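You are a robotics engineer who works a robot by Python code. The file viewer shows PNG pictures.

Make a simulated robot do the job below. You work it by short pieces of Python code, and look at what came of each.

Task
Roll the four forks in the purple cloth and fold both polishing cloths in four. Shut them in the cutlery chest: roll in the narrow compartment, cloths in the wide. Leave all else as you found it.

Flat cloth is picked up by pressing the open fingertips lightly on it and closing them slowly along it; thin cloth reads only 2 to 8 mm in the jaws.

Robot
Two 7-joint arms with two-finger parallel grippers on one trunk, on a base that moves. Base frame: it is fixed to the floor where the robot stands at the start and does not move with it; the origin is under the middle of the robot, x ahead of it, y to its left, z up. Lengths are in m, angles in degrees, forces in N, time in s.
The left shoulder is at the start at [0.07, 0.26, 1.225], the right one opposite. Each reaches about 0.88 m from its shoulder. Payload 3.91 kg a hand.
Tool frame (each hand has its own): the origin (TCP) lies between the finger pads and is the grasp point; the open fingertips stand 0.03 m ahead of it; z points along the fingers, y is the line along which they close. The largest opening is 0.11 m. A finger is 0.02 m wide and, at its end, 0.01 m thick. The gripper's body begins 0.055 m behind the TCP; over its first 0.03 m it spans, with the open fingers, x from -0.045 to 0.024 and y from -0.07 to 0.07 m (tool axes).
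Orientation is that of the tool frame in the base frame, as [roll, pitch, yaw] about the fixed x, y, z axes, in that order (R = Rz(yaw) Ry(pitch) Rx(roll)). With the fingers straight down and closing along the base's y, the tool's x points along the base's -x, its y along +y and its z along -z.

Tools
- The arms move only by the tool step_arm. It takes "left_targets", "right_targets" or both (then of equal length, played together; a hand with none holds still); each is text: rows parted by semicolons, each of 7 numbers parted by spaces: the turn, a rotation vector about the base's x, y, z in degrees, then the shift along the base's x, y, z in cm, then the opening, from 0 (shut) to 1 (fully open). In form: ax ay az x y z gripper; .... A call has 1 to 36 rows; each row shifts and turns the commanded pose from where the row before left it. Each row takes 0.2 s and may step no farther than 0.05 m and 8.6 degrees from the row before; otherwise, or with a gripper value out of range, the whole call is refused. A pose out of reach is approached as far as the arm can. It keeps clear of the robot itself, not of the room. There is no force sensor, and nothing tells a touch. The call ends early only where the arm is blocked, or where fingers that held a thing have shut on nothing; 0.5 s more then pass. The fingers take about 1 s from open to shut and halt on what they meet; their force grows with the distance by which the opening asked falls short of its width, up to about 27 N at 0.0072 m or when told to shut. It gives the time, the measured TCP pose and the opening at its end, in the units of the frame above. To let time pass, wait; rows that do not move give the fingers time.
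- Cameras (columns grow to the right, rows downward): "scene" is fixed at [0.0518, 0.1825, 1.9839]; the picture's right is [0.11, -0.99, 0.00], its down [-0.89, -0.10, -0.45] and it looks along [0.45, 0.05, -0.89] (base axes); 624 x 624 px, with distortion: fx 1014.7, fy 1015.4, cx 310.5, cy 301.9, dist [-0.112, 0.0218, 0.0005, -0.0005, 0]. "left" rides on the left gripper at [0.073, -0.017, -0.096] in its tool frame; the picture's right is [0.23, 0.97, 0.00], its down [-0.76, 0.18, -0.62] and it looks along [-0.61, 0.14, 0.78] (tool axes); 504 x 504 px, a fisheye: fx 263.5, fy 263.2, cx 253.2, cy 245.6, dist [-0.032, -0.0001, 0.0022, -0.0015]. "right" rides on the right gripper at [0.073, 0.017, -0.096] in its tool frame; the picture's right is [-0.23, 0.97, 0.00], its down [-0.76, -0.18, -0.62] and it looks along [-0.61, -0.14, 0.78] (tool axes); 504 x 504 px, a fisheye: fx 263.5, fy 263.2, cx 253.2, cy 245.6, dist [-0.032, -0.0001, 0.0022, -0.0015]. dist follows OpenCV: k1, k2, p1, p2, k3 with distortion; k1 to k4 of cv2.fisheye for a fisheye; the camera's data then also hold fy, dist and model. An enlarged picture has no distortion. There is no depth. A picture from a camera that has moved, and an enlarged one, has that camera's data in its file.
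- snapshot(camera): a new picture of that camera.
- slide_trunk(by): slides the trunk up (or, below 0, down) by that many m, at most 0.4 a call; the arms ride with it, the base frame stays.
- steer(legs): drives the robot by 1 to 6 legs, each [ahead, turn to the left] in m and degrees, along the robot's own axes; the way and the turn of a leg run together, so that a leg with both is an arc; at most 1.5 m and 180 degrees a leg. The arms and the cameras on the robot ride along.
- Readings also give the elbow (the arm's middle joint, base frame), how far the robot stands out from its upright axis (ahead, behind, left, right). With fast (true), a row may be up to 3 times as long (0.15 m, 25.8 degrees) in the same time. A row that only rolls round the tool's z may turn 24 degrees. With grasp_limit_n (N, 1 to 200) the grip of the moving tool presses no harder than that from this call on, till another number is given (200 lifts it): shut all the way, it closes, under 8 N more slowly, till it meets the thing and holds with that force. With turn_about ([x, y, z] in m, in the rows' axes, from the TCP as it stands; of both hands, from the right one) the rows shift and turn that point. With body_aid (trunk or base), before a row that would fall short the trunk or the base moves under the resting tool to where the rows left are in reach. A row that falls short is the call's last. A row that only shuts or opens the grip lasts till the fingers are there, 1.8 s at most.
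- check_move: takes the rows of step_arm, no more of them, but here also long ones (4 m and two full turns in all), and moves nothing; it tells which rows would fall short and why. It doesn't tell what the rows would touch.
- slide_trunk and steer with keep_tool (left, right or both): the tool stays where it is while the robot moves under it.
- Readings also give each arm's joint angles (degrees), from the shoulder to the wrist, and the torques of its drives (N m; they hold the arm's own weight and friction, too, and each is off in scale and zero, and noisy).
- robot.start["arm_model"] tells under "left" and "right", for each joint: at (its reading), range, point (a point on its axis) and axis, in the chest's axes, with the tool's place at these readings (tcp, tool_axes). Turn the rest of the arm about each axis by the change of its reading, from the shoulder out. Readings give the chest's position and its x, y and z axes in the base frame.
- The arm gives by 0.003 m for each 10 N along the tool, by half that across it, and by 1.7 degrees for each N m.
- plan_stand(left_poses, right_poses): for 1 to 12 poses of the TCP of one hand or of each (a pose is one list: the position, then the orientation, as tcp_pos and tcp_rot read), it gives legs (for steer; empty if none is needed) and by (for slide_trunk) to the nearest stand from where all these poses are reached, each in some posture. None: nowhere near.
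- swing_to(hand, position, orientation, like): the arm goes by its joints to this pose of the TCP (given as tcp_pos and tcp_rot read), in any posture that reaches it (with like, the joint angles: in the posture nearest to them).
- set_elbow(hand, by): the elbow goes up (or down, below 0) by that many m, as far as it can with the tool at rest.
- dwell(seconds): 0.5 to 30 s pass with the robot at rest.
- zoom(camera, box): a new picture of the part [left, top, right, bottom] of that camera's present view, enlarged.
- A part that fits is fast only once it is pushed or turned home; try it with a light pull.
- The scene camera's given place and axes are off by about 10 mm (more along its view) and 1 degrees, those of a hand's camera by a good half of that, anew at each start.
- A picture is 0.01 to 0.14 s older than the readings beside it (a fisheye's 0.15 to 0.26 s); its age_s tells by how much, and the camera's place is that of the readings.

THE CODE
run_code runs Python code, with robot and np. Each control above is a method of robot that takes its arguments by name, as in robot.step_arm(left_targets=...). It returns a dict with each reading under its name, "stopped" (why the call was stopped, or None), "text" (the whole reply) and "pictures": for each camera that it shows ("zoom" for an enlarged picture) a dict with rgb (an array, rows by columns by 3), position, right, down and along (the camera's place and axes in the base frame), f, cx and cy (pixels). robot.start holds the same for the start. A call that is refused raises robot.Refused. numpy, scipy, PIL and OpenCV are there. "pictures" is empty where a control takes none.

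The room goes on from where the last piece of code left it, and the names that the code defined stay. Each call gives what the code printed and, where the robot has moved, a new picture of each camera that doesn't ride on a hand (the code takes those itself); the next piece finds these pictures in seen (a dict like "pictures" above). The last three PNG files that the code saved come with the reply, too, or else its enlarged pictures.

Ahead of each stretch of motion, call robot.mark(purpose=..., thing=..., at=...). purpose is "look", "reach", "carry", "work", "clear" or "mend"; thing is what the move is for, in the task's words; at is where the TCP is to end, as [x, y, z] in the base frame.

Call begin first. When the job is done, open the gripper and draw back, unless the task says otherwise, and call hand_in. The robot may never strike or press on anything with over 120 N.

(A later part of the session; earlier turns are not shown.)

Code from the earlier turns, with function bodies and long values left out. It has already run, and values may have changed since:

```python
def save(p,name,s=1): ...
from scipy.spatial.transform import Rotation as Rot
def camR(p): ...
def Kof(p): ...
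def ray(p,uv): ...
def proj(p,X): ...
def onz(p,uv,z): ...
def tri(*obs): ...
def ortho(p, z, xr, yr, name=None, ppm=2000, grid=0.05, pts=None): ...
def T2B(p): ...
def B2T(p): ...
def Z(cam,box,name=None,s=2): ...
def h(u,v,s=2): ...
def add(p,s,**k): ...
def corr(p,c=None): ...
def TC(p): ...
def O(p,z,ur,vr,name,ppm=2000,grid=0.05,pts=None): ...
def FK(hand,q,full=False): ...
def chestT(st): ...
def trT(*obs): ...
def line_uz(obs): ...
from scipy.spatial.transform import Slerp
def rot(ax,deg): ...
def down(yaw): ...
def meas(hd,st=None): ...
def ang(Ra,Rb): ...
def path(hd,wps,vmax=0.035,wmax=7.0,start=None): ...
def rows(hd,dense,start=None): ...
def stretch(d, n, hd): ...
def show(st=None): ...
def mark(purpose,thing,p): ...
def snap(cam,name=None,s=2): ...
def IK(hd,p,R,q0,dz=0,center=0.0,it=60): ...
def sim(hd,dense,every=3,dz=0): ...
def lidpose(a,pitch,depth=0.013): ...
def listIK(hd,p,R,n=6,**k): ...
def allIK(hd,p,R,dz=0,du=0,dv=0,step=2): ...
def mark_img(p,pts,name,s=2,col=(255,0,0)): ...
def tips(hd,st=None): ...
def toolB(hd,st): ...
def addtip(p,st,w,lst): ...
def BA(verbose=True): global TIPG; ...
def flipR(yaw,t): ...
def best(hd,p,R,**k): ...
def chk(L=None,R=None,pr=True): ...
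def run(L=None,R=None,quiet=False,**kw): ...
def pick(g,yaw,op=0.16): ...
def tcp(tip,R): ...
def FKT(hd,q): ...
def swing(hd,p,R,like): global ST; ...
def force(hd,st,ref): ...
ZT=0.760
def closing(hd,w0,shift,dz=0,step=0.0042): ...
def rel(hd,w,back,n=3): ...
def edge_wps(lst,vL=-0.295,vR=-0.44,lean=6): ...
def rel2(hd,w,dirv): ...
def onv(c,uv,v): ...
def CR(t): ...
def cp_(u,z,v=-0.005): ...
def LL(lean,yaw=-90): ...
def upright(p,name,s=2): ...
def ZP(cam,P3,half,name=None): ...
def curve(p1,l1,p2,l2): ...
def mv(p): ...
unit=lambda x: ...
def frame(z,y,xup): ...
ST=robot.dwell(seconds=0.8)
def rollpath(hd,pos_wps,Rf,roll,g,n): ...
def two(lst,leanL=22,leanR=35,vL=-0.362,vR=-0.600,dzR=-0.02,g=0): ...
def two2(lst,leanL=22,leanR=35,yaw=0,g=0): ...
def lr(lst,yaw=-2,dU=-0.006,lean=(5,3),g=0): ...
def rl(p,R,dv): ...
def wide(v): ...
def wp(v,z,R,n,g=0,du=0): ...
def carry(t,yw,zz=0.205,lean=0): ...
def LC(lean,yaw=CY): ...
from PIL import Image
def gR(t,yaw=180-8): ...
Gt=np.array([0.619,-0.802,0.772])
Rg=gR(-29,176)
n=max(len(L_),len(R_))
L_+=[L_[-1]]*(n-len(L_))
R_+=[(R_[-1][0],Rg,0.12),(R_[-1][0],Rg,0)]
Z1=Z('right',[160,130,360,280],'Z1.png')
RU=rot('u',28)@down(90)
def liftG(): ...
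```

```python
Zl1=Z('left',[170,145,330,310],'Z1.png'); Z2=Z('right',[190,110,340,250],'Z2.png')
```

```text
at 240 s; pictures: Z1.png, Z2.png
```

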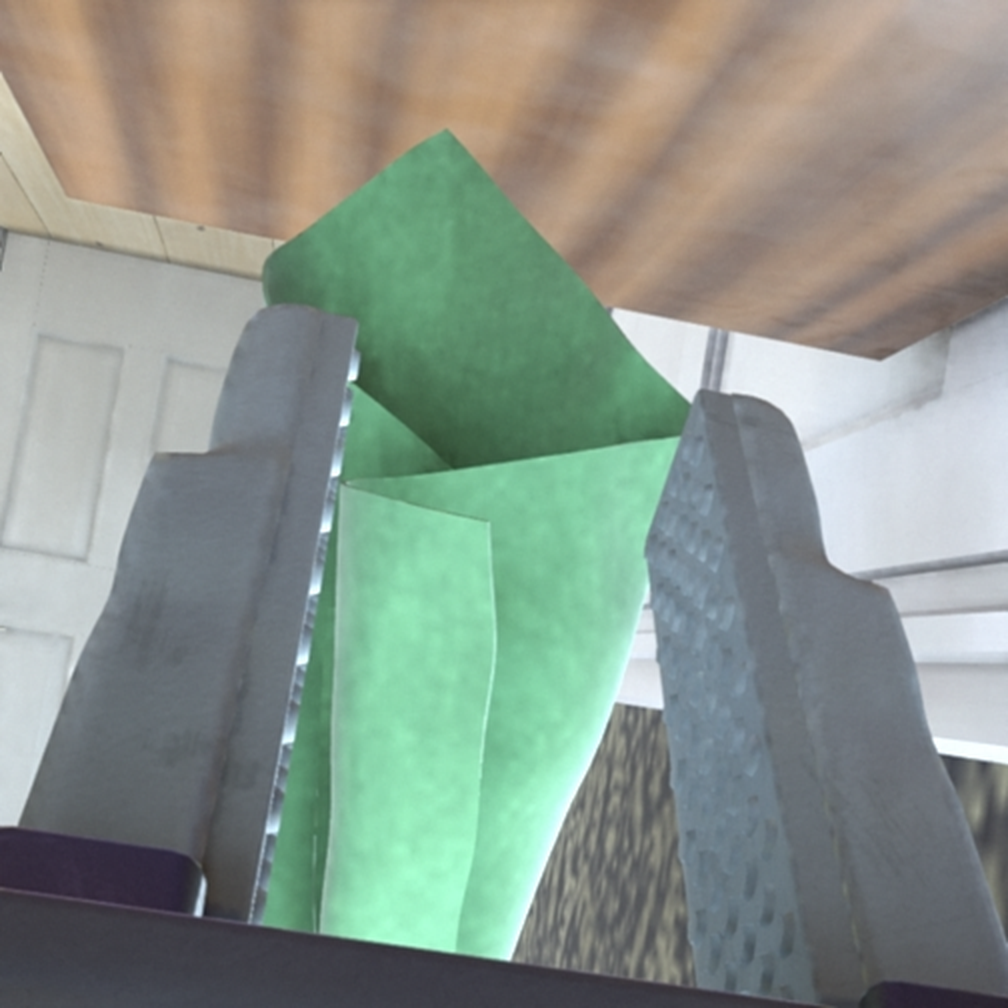

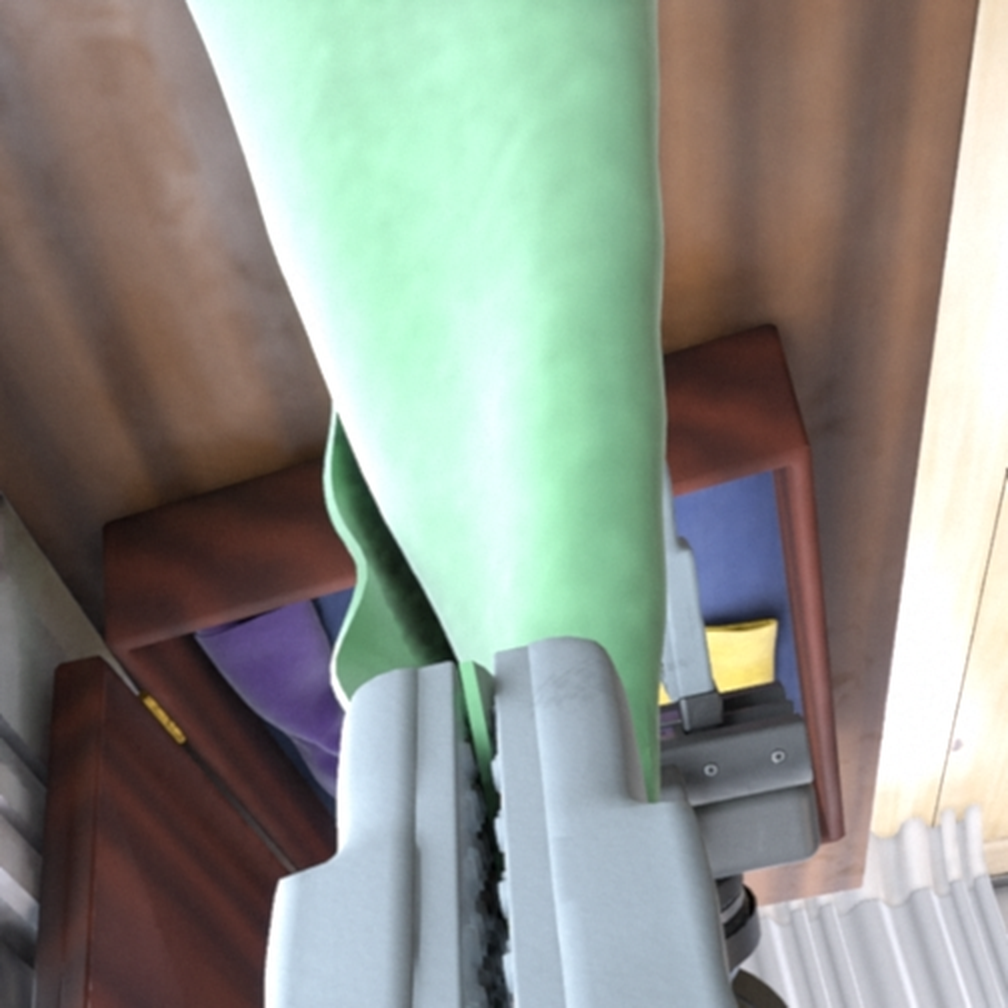

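```python
Zy=ZP('right',np.array([0.58,-0.015,0.775]),20,'Z1.png')
tipR0=np.array([0.635,-0.585,ZT+0.41])
for dy,u in [(40,0.635),(55,0.61),(55,0.59),(70,0.58),(80,0.56)]:
    Rn=rot('z',dy)@RU
    print(dy,u,chk(None,path('right',[(tcp([u,-0.585,ZT+0.41],Rn),Rn,0)]),False))
c=TC(Zl1);r=ray(c,h(490,521));
for s in (0.30,0.33,0.36,0.39): P=c['position']+s*r;print(P.round(3),np.linalg.norm(P-tipR0).round(3))
```

```text
40 0.635 True
55 0.61 True
55 0.59 True
70 0.58 True
80 0.56 True
[ 0.636 -0.488  0.923] 0.265
[ 0.639 -0.518  0.92 ] 0.259
[ 0.642 -0.548  0.917] 0.256
[ 0.645 -0.577  0.913] 0.257
at 240 s; pictures: scene, Z1.png
```

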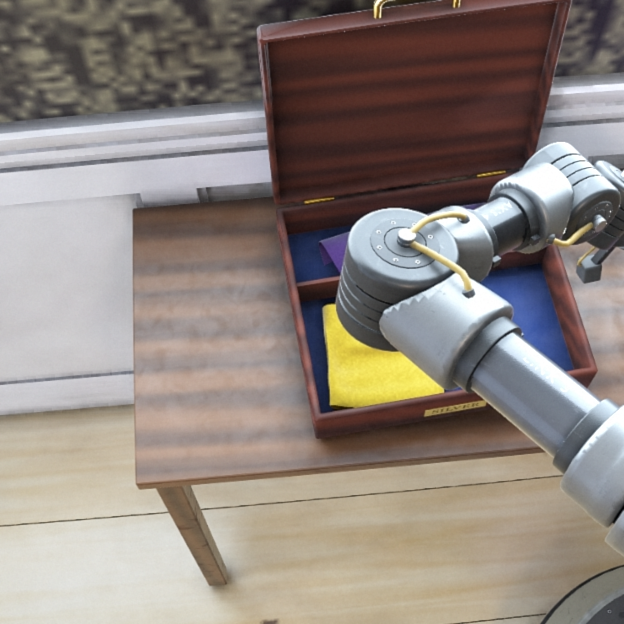

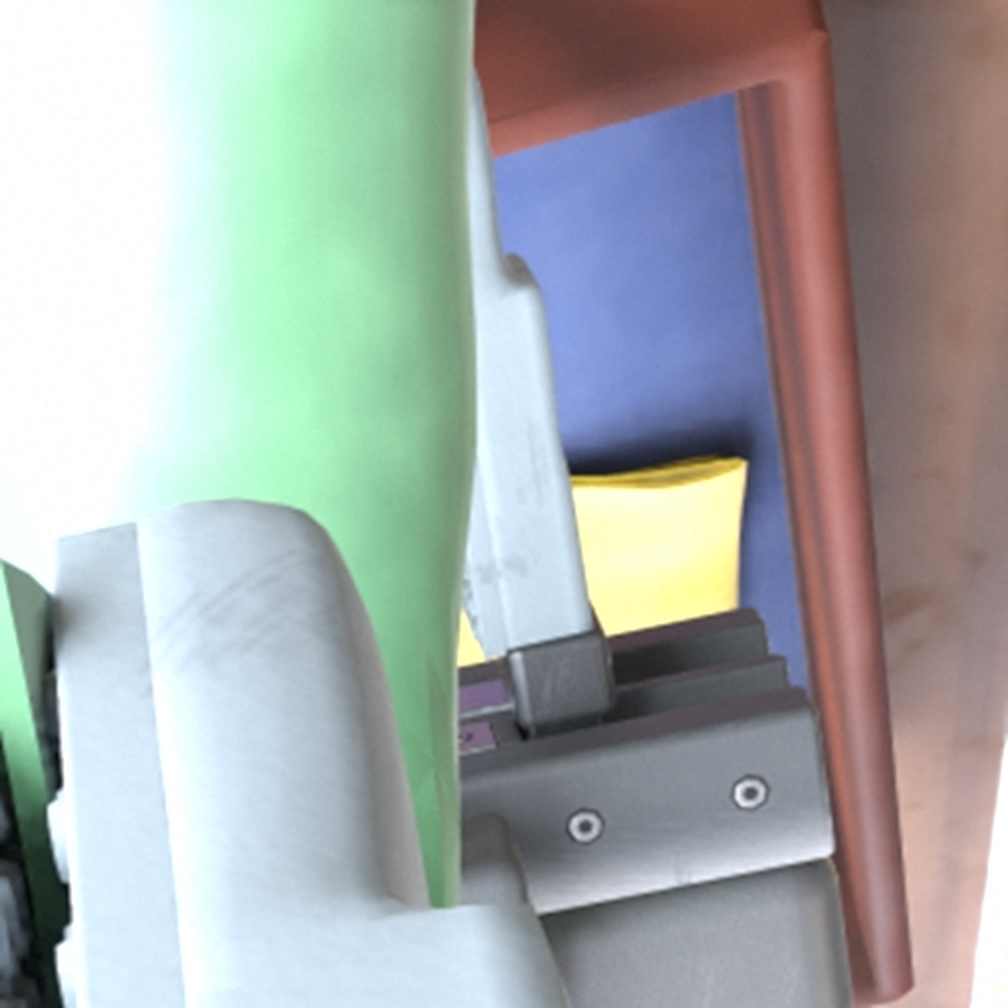

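```python
tipR1=np.array([0.60,-0.585,ZT+0.41]);RU1=rot('z',65)@RU
RLa=rot('z',-22)@LL(60)
mark('reach','green polishing cloth',tcp([0.60,-0.44,0.965],RLa))
R_=path('right',[(tcp((tipR0+tipR1)/2,rot('z',32)@RU),rot('z',32)@RU,0,6),(tcp(tipR1,RU1),RU1,0,7)])
L_=path('left',[(tcp([0.605,-0.43,0.965],RLa),RLa,0.36,13)])
st=run(L_,R_)
La=snap('left','La.png'); Ra=snap('right','Ra.png');Zl2=Z('left',[170,115,340,290],'Z1.png')
```

```text
left [ 0.6148 -0.4055  0.9797] err mm [ 0.1  0.4 -0.3] ang 0.7 w 0.0385 q [83.7, 31.5, -99.8, 96.0, -31.3, 33.8, 55.6]
right [ 0.6131 -0.5898  1.1961] err mm [ 0.4  1.2 -0.4] ang 0.6 w 0.002 q [132.8, 12.7, -129.9, 84.0, -68.9, 71.8, -2.9]
t 243.0 chest z 1.225 stopped None
at 245 s; pictures: scene, La.png, Ra.png, Z1.png
```

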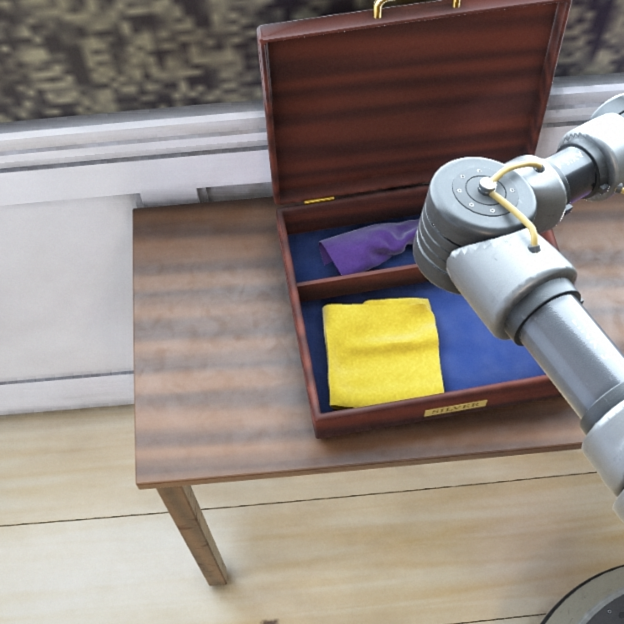

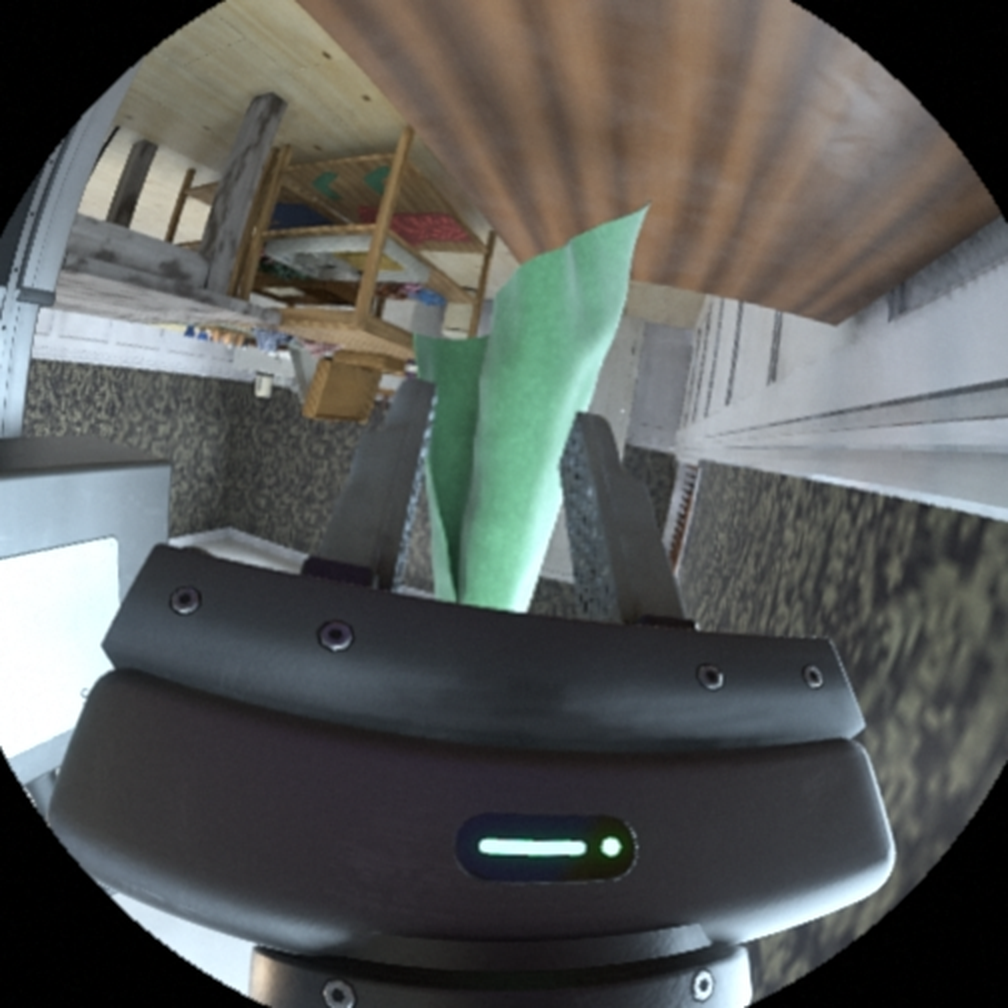

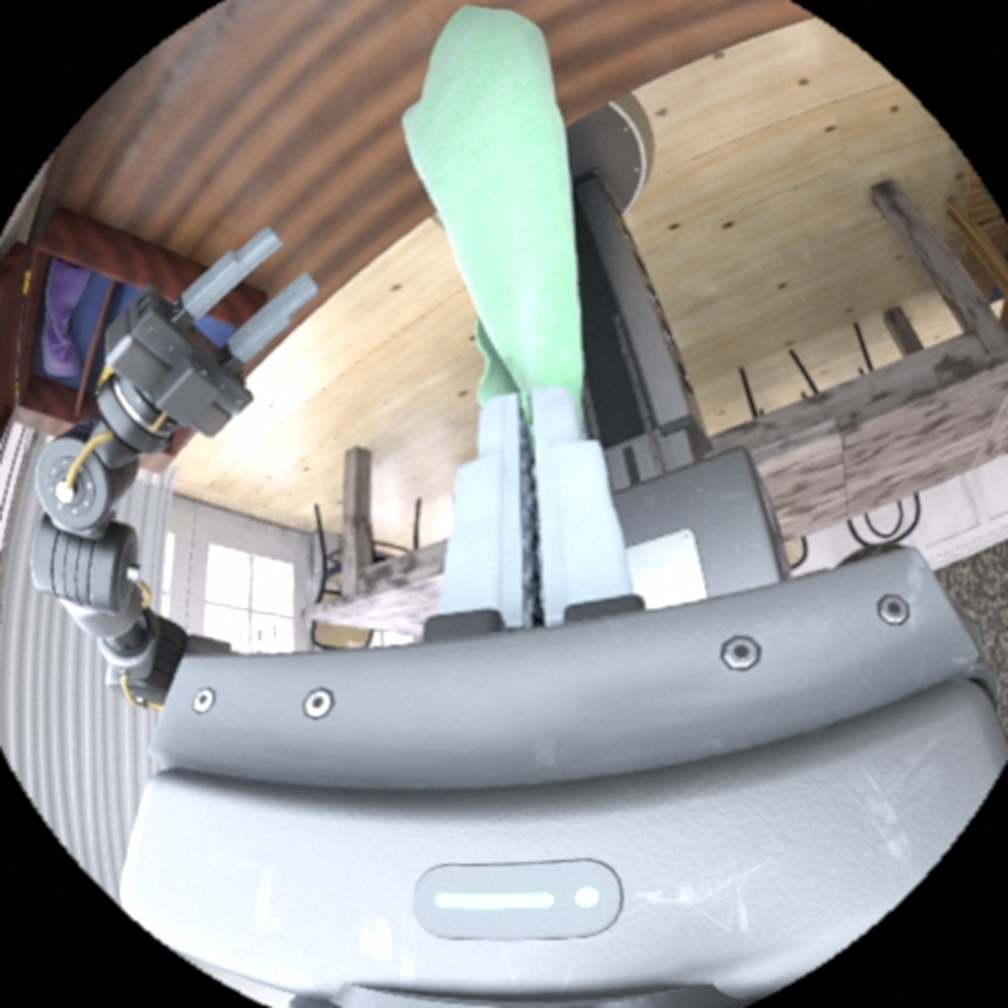

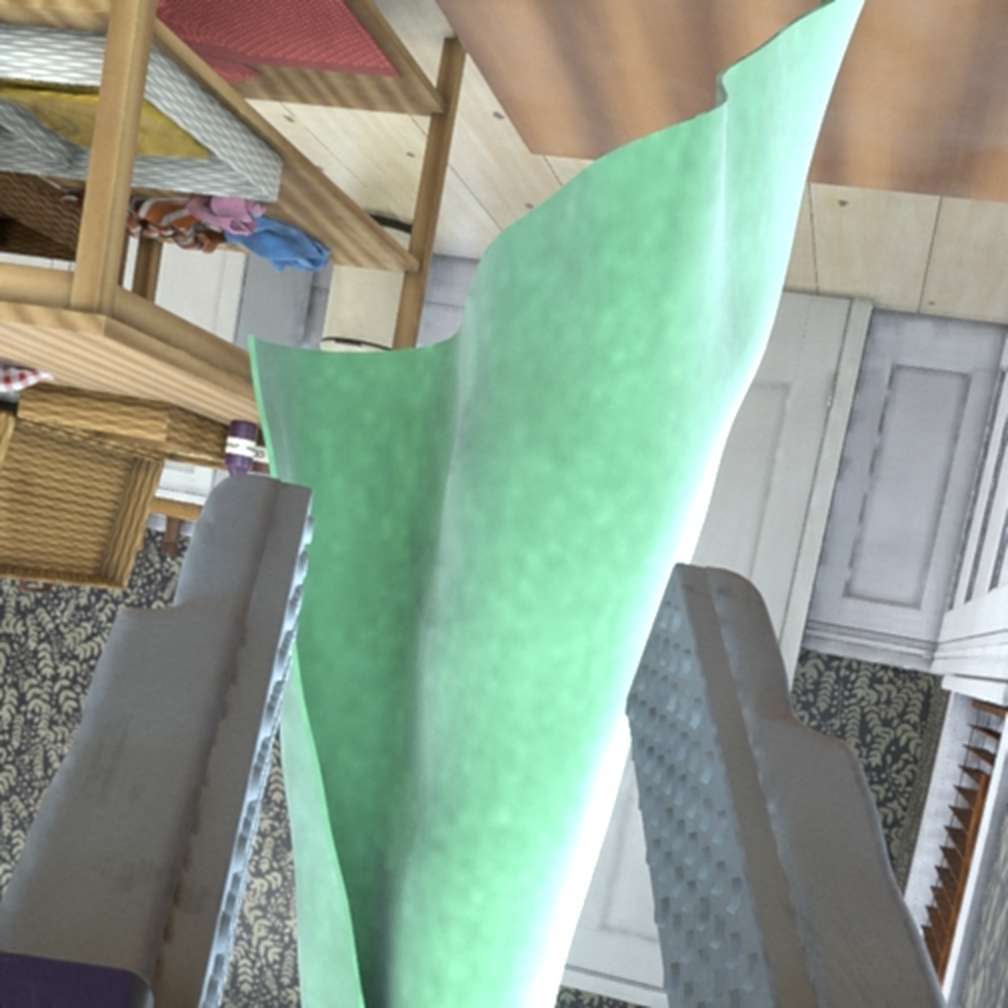

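```python
c1=dict(TC(Zl1));Rz=rot('z',65)
c1['position']=tipR1+Rz@(c1['position']-tipR0)
for k in('right','down','along'): c1[k]=Rz@np.array(c1[k])
c2=TC(Zl2)
print(tri((c1,h(490,521)),(c2,h(251,336))))
def curve2(c1,l1,c2,l2):
    out=[];l2=np.array([h(*x) for x in l2]);t=np.linspace(0,len(l2)-1,400);dn=np.c_[np.interp(t,range(len(l2)),l2[:,0]),np.interp(t,range(len(l2)),l2[:,1])]
    r2=ray(c2,dn)
    for a in l1:
        n=np.cross(ray(c1,h(*a)),c2['position']-c1['position']);n/=np.linalg.norm(n);i=np.argmin(abs(r2@n))
        out.append(np.r_[tri((c1,h(*a)),(c2,dn[i]))[0],abs(r2@n)[i]])
    return np.array(out).round(4)
print(curve2(c1,[(490,521),(494,580),(496,640),(488,720),(478,820),(457,945)],c2,[(251,336),(260,400),(274,475),(297,660),(320,780),(345,890),(360,1000)]))
print(curve2(c1,[(450,515),(420,508),(380,495),(345,485)],c2,[(251,336),(290,347),(330,351),(380,351),(420,347),(455,338)]))
print('diag',tri((c1,h(447,130)),(TC(La),h(649,204))))
```

```text
(array([ 0.5158, -0.5445,  0.9217]), array([0.001, 0.001]))
[[ 0.5162 -0.5449  0.9227  0.0001]
 [ 0.5207 -0.5435  0.9342  0.0002]
 [ 0.5257 -0.5427  0.9463  0.0003]
 [ 0.5309 -0.5433  0.9632  0.0001]
 [ 0.5374 -0.5441  0.985   0.0001]
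 [ 0.5475 -0.5475  1.014   0.0004]]
[[ 0.5278 -0.5578  0.9202  0.0061]
 [ 0.5252 -0.5639  0.9195  0.0078]
 [ 0.5217 -0.572   0.9182  0.0077]
 [ 0.5187 -0.579   0.9172  0.0084]]
diag (array([ 0.6263, -0.6148,  0.7975]), array([0., 0.]))
at 245 s; pictures: none, as the robot has not moved
```

```python
S1=np.array([0.5160,-0.5447,0.9220]);hd_=unit(np.array([0.34,0.04,0.94]));sd_=unit(np.array([-0.12,-0.99,-0.08]))
nn=unit(np.cross(hd_,sd_))
zz=unit(sd_*np.cos(np.radians(24))-hd_*np.sin(np.radians(24)))
RLg=frame(zz,unit(nn+np.array([0.93,-0.2,0])*0.6),-1);print(RLg.round(2),RLa.round(2),ang(RLg,RLa))
St=S1+hd_*0.012+sd_*0.019
mark('reach','green polishing cloth',tcp(St,RLg))
L_=path('left',[(tcp(St-zz*0.05,RLg),RLg,0.33,6)])
st=run(L_)
Z1=ZP('left',St,75,'Z1.png')
mark_img(Z1,np.array([S1]+[St+RLg[:,1]*a+RLg[:,0]*b for a in(-0.018,0,0.018) for b in(-0.01,0.01)]),'Z1.png')
Ra=snap('right','Ra.png')
```

```text
[[-0.13  0.96 -0.23]
 [ 0.47 -0.15 -0.87]
 [-0.87 -0.22 -0.43]] [[ 0.19  0.93 -0.32]
 [ 0.46 -0.37 -0.8 ]
 [-0.87 -0.   -0.5 ]] 19.177135370385948
left [ 0.5363 -0.4938  0.9667] err mm [-0.3 -0.5  0.5] ang 0.5 w 0.0355 q [73.8, 26.5, -95.1, 109.8, -24.4, 9.8, 78.5]
right [ 0.6131 -0.5901  1.1961] err mm [ 0.3  0.9 -0.4] ang 0.5 w 0.002 q [132.9, 12.6, -130.0, 83.9, -68.9, 71.8, -2.8]
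t 246.7 chest z 1.2243 stopped None
at 247 s; pictures: scene, Z1.png, Ra.png
```

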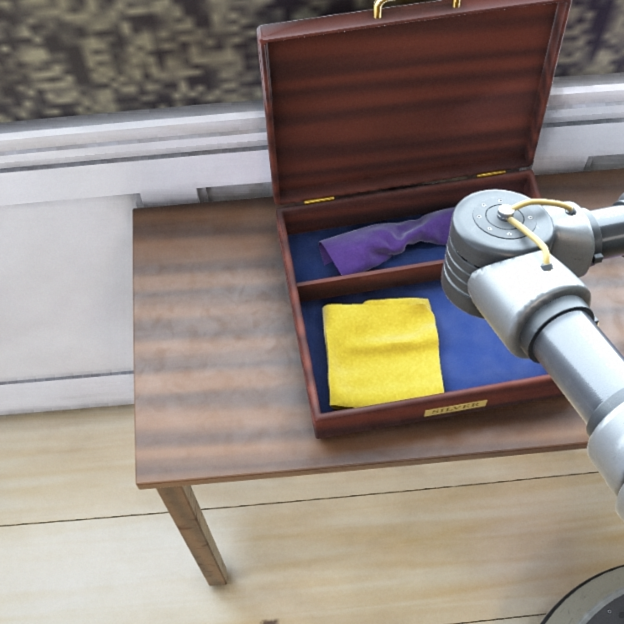

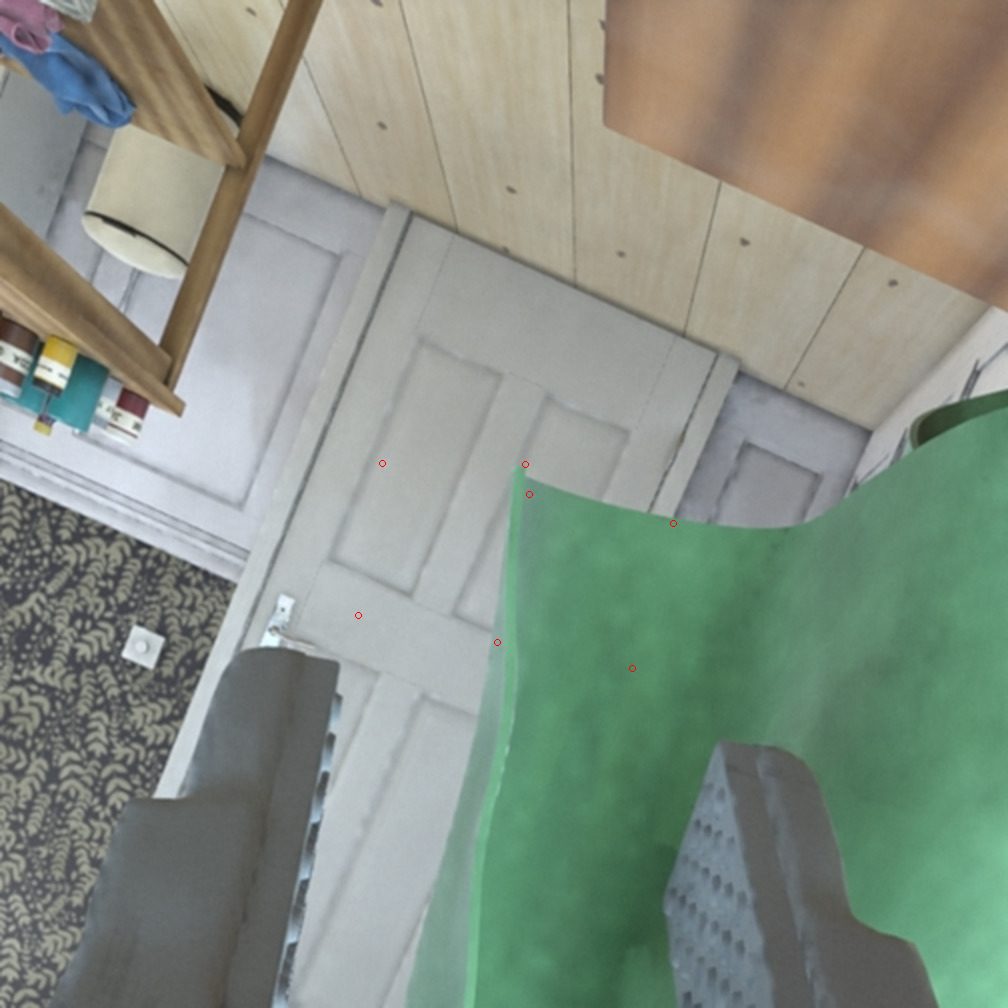

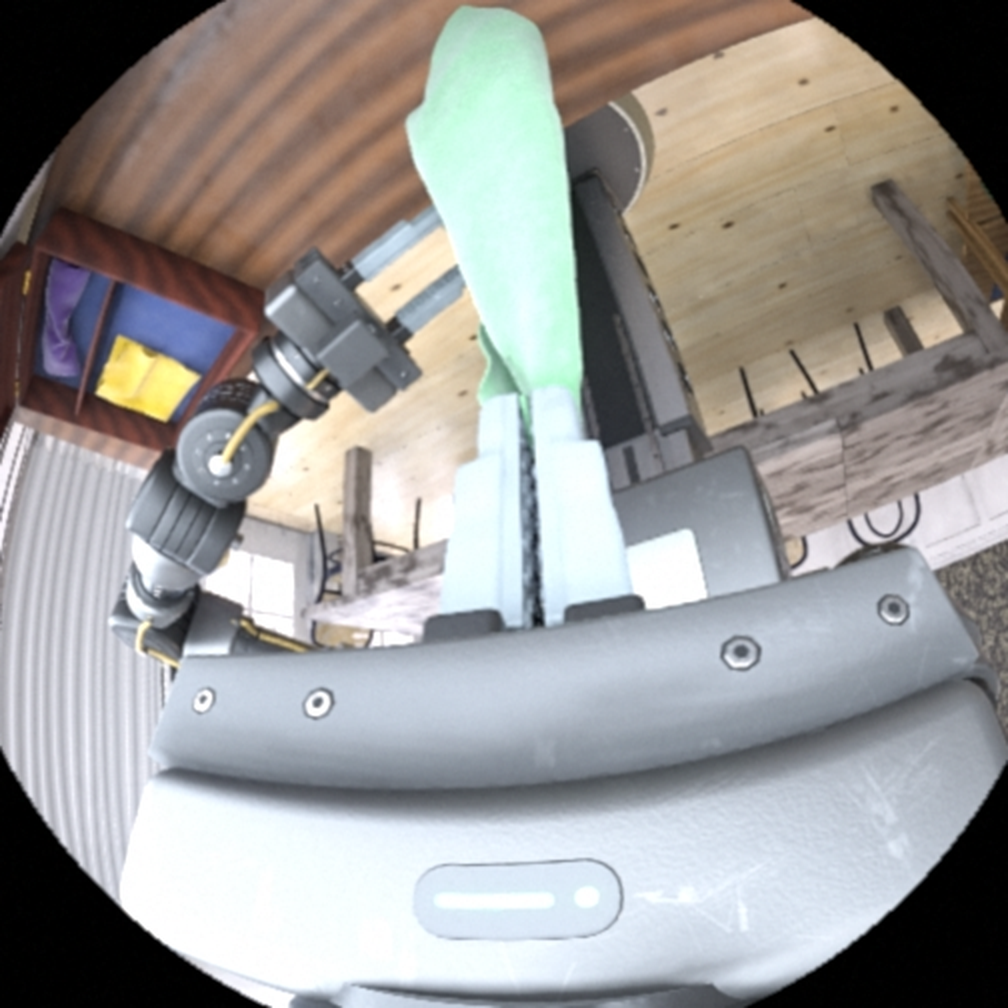

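```python
Zy=ZP('right',np.array([0.61,0.02,0.775]),32,'Z2.png')
print(trT((Z1,h(519,466)),(Zl2,h(251,336))))
L_=path('left',[(tcp(St,RLg),RLg,0.24,4)])
L_+=[(L_[-1][0],RLg,0.11),(L_[-1][0],RLg,0)]
st=run(L_)
La=snap('left','La.png');Z1=Z('left',[150,130,350,280],'Z1.png')
```

```text
(array([ 0.5155, -0.5449,  0.9215]), array([0.0009, 0.0009]))
left [ 0.5244 -0.5375  0.9443] err mm [-0.5 -0.6 -0.4] ang 0.4 w 0.002 q [70.5, 20.0, -95.5, 106.1, -23.7, 5.7, 77.4]
right [ 0.613  -0.5902  1.1961] err mm [ 0.3  0.8 -0.4] ang 0.5 w 0.002 q [132.9, 12.6, -130.0, 83.9, -68.9, 71.8, -2.8]
t 248.9 chest z 1.2243 stopped None
at 249 s; pictures: scene, Z2.png, La.png, Z1.png
```

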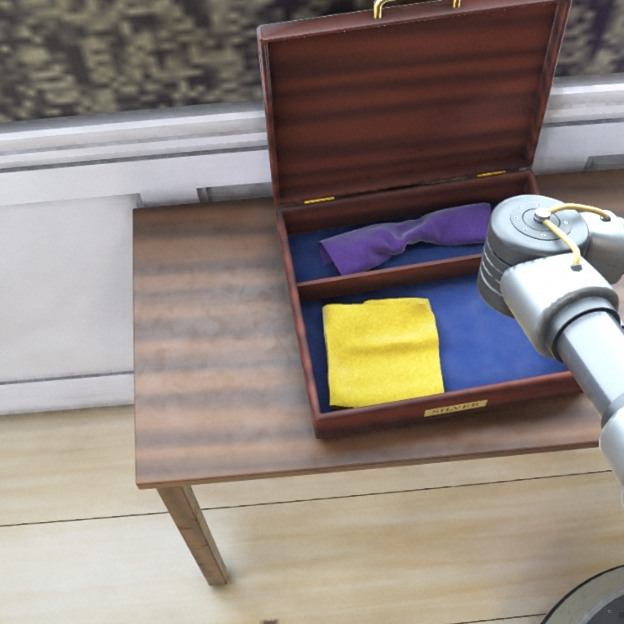

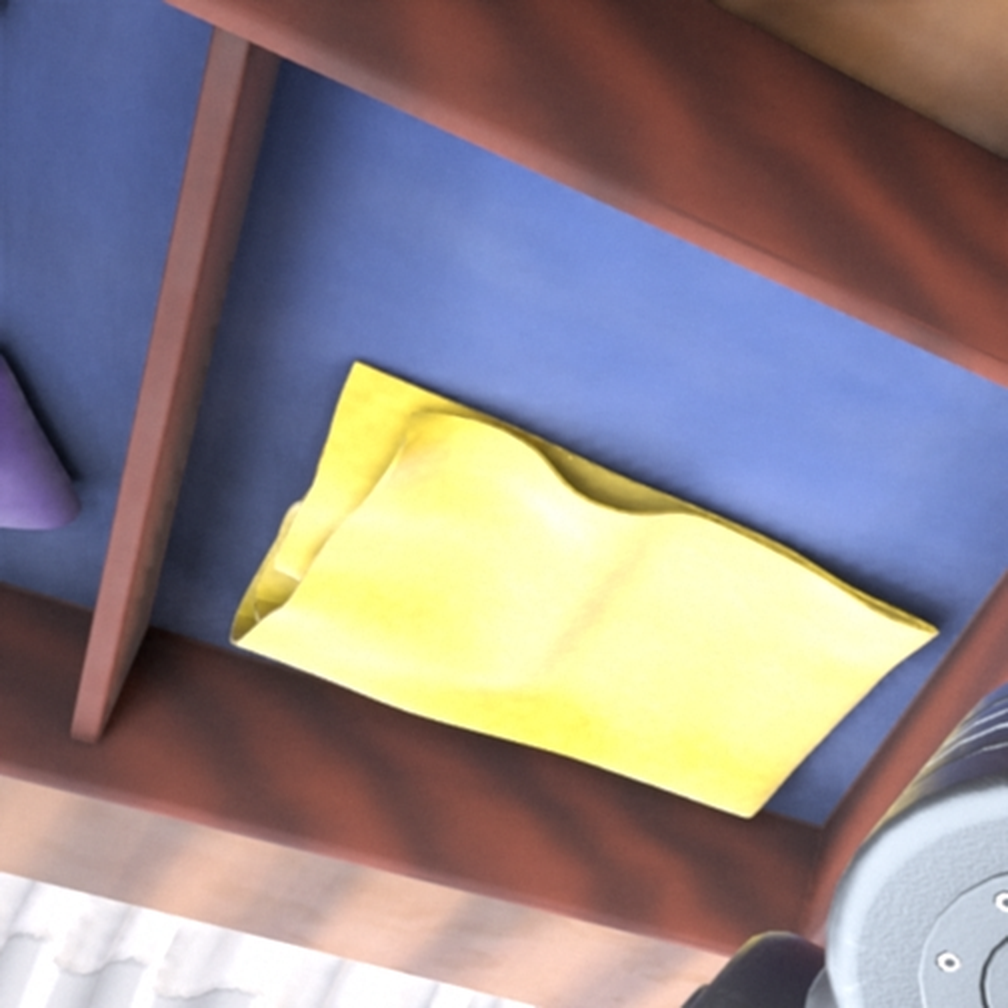

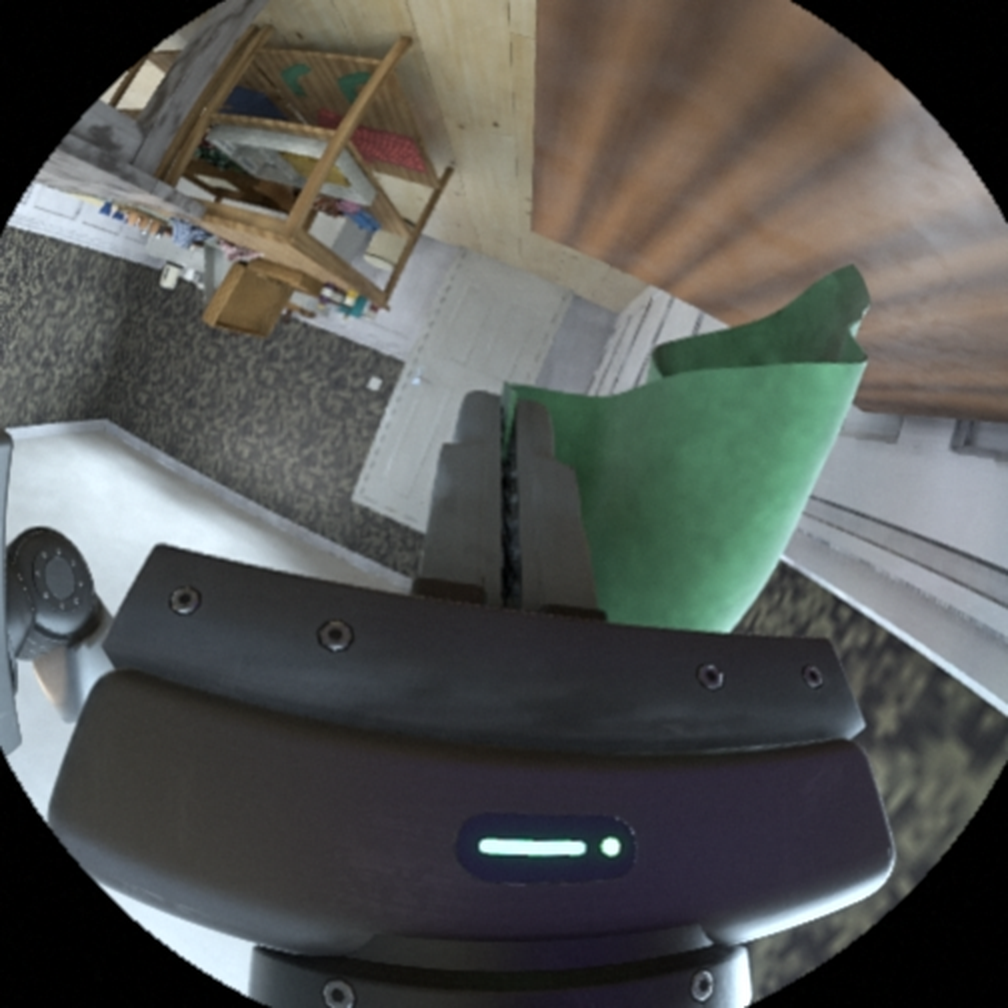

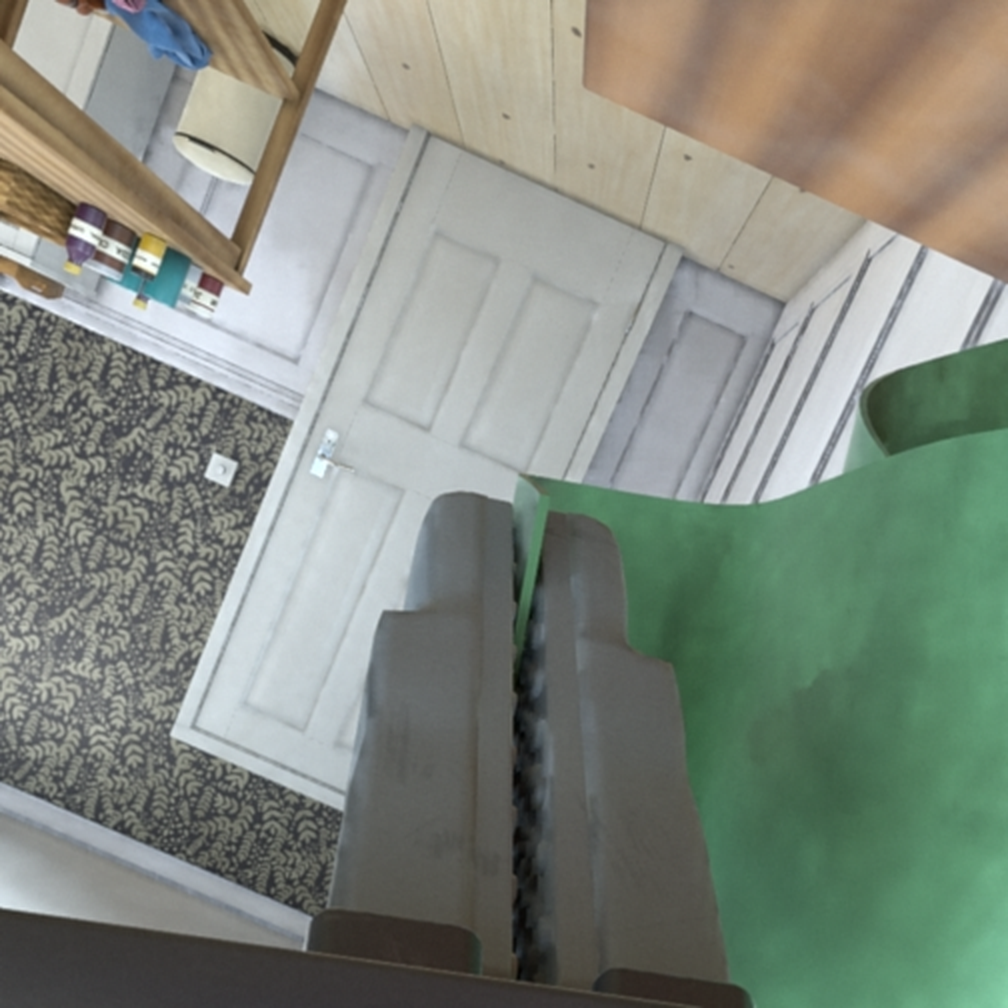

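```python
Zs=Z('scene',[315,285,455,425],'Z1.png',1.6)
import cv2
im=np.asarray(Zs['rgb']).astype(np.float32)
gch=cv2.GaussianBlur(im[...,1],(0,0),3)
m=(im[...,0]>150)&(im[...,2]<170)
lo,hi=np.percentile(gch[m],[4,99.5])
Image.fromarray((np.clip((gch-lo)/(hi-lo),0,1)*255).astype(np.uint8)).resize((1000,1000)).save('Z2.png')
```

```text
at 249 s; pictures: Z1.png, Z2.png
```

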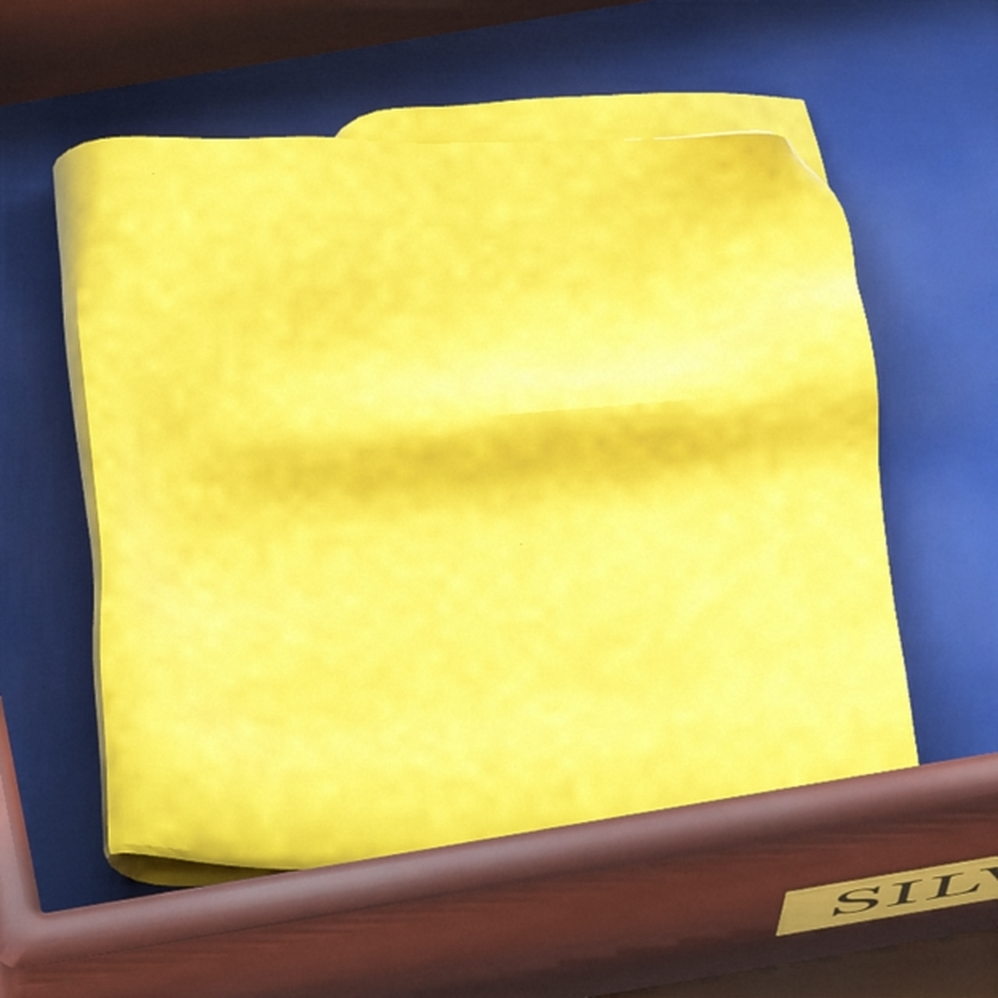

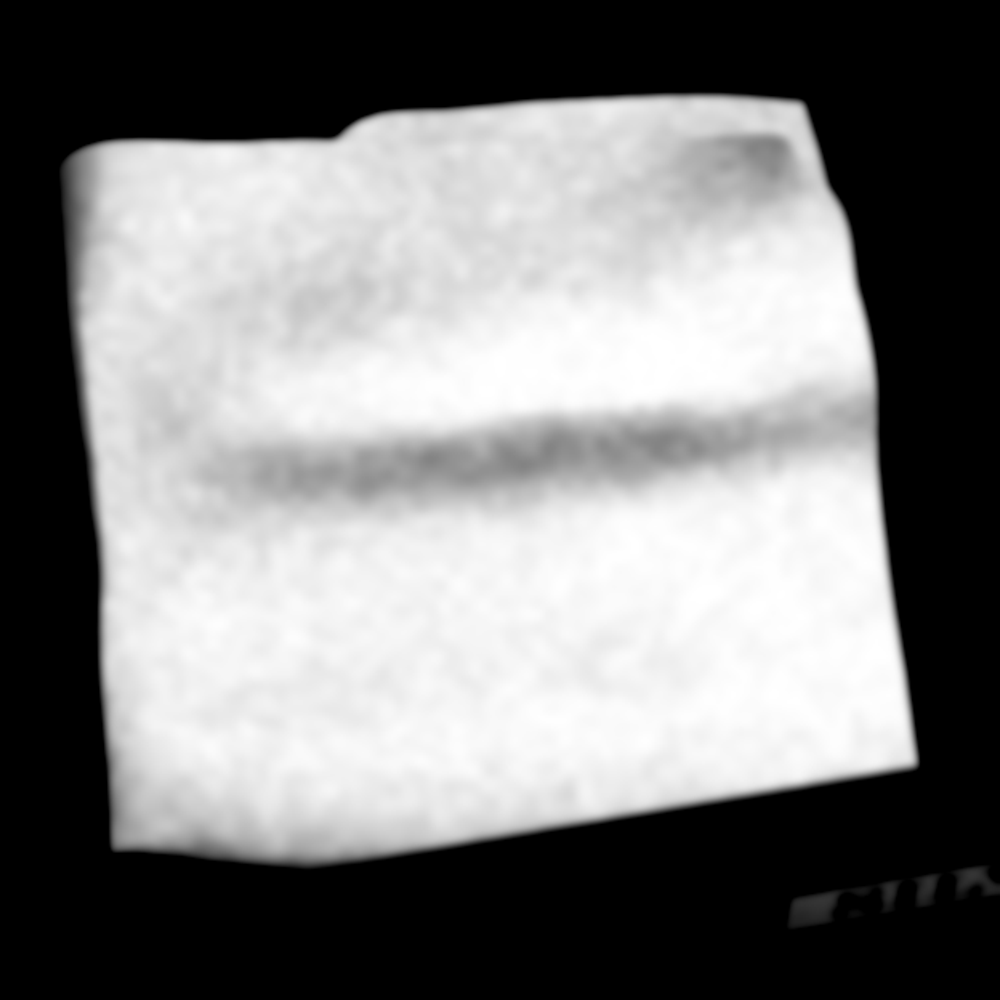

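```python
RLs=LL(15);RRs=rot('v',-12)@rot('u',35)@down(90)
tL0=St.copy();tR0=tipR1.copy()
tR1=np.array([0.66,-0.605,ZT+0.325]);tL1=np.array([0.66,-0.363,ZT+0.325])
d0=tL0-tR0;d1=tL1-tR1;n=16
sL=Slerp([0,1],Rot.from_matrix([RLg,RLs]));sR=Slerp([0,1],Rot.from_matrix([RU1,RRs]))
L_=[];R_=[]
for i in range(1,n+1):
    s=i/n;s=0.5*s+0.5*(3*s*s-2*s**3)
    d=unit(unit(d0)*(1-s)+unit(d1)*s)*(np.linalg.norm(d0)*(1-s)+np.linalg.norm(d1)*s-0.012*np.sin(np.pi*s))
    tR=tR0+(tR1-tR0)*np.array([s,s,s**1.5]);Rl=sL(s).as_matrix();Rr=sR(s).as_matrix()
    L_.append((tcp(tR+d,Rl),Rl,0));R_.append((tcp(tR,Rr),Rr,0))
print(max(np.linalg.norm(a[0]-b[0]) for a,b in zip(L_,L_[1:])),max(ang(a[1],b[1]) for a,b in zip(R_,R_[1:])))
mark('work','green polishing cloth',tcp(tL1,RLs))
st=run(L_,R_)
La=snap('left','La.png'); Ra=snap('right','Ra.png')
```

```text
0.029253205510924404 5.107849919076572
left [ 0.6598 -0.3566  1.114 ] err mm [-0.2 -1.4  0. ] ang 0.4 w 0.002 q [116.0, 19.6, -103.2, 97.1, -66.8, 25.7, 84.3]
right [ 0.6543 -0.6215  1.1084] err mm [-0.6  0.7 -0.6] ang 0.4 w 0.002 q [110.0, 47.2, -100.5, 110.8, -51.7, 18.7, 68.1]
t 252.7 chest z 1.2257 stopped None
at 254 s; pictures: scene, La.png, Ra.png
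```

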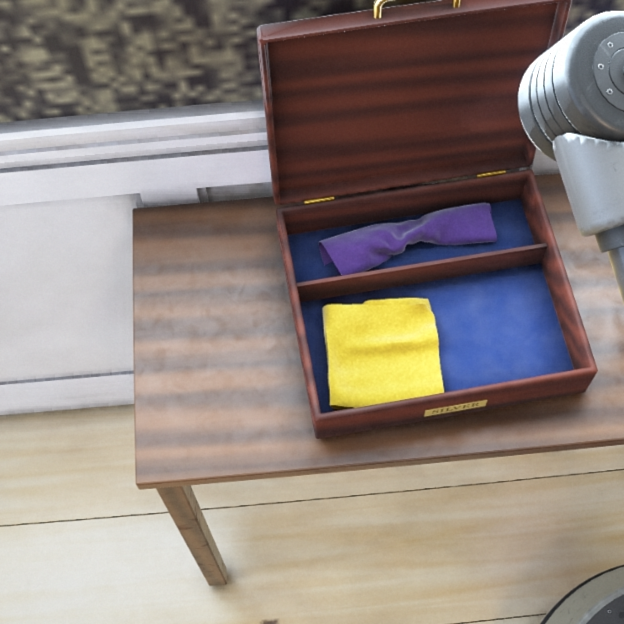

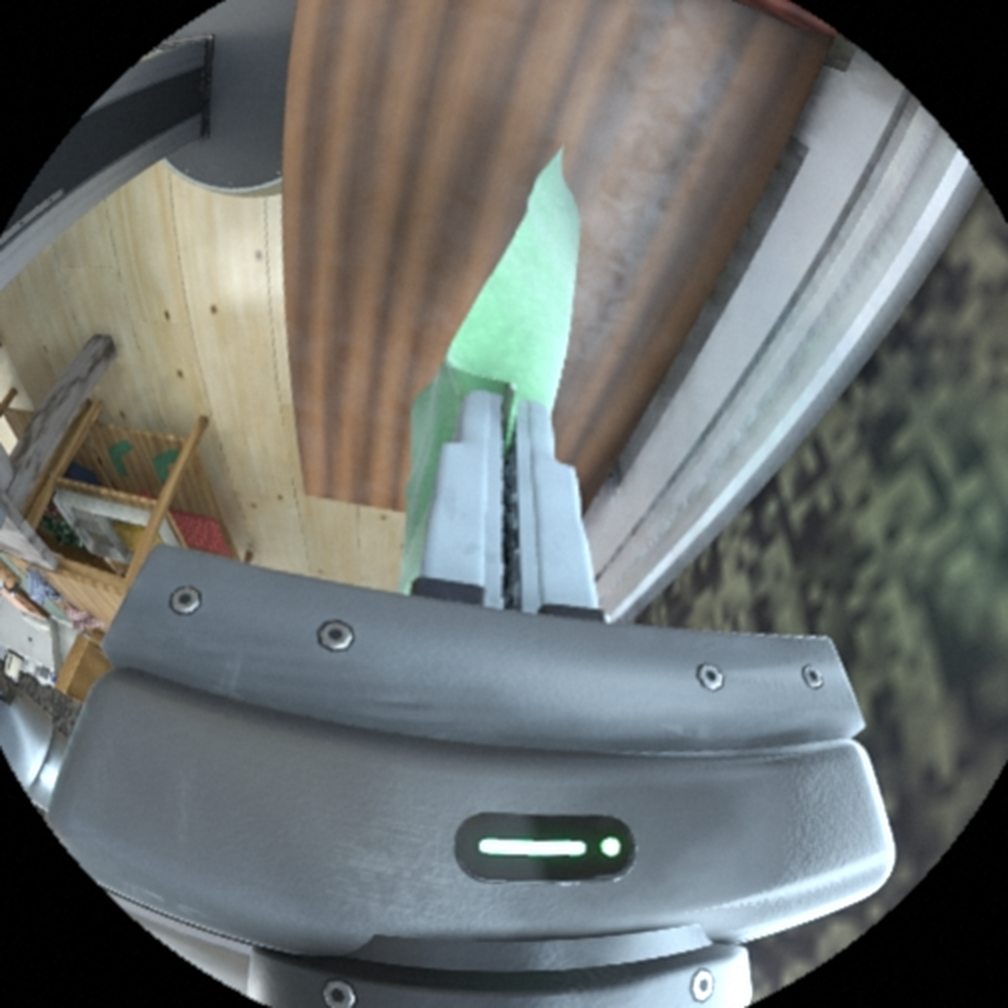

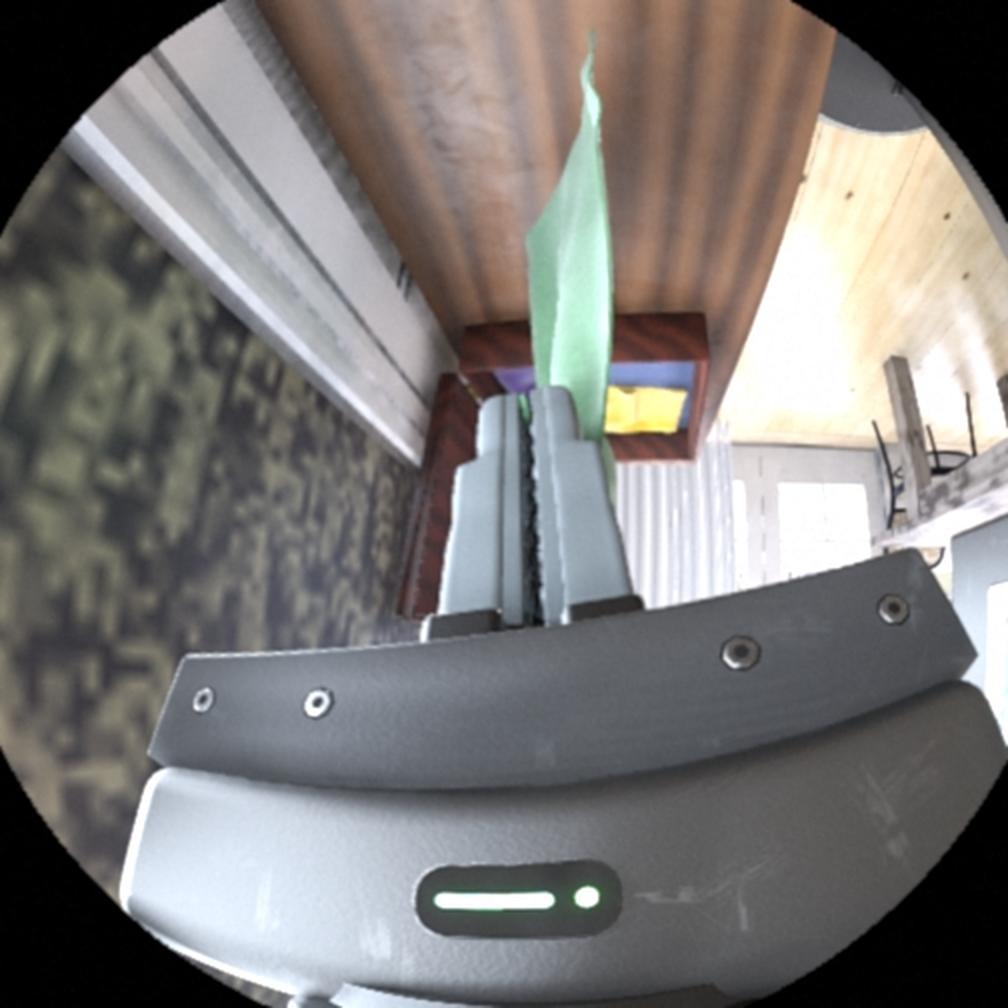

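```python
print(trT((La,h(562,146)),(Ra,h(527,238))))
print(force('left',st,ST) if False else '')
Z1=Z('left',[180,60,330,300],'Z1.png');Z2=Z('right',[230,10,350,260],'Z2.png')
c=TC(Ra);r=ray(c,h(593,30))
for z in (0.78,0.80,0.82,0.84): print(onz(c,h(593,30),z).round(3))
Zy=ZP('right',np.array([0.61,0.02,0.775]),30,'Z3.png')
```

```text
(array([ 0.7053, -0.3588,  0.7756]), array([0.0147, 0.0147]))

[ 0.637 -0.586  0.78 ]
[ 0.637 -0.594  0.8  ]
[ 0.637 -0.602  0.82 ]
[ 0.637 -0.61   0.84 ]
at 257 s; pictures: Z1.png, Z2.png, Z3.png
```

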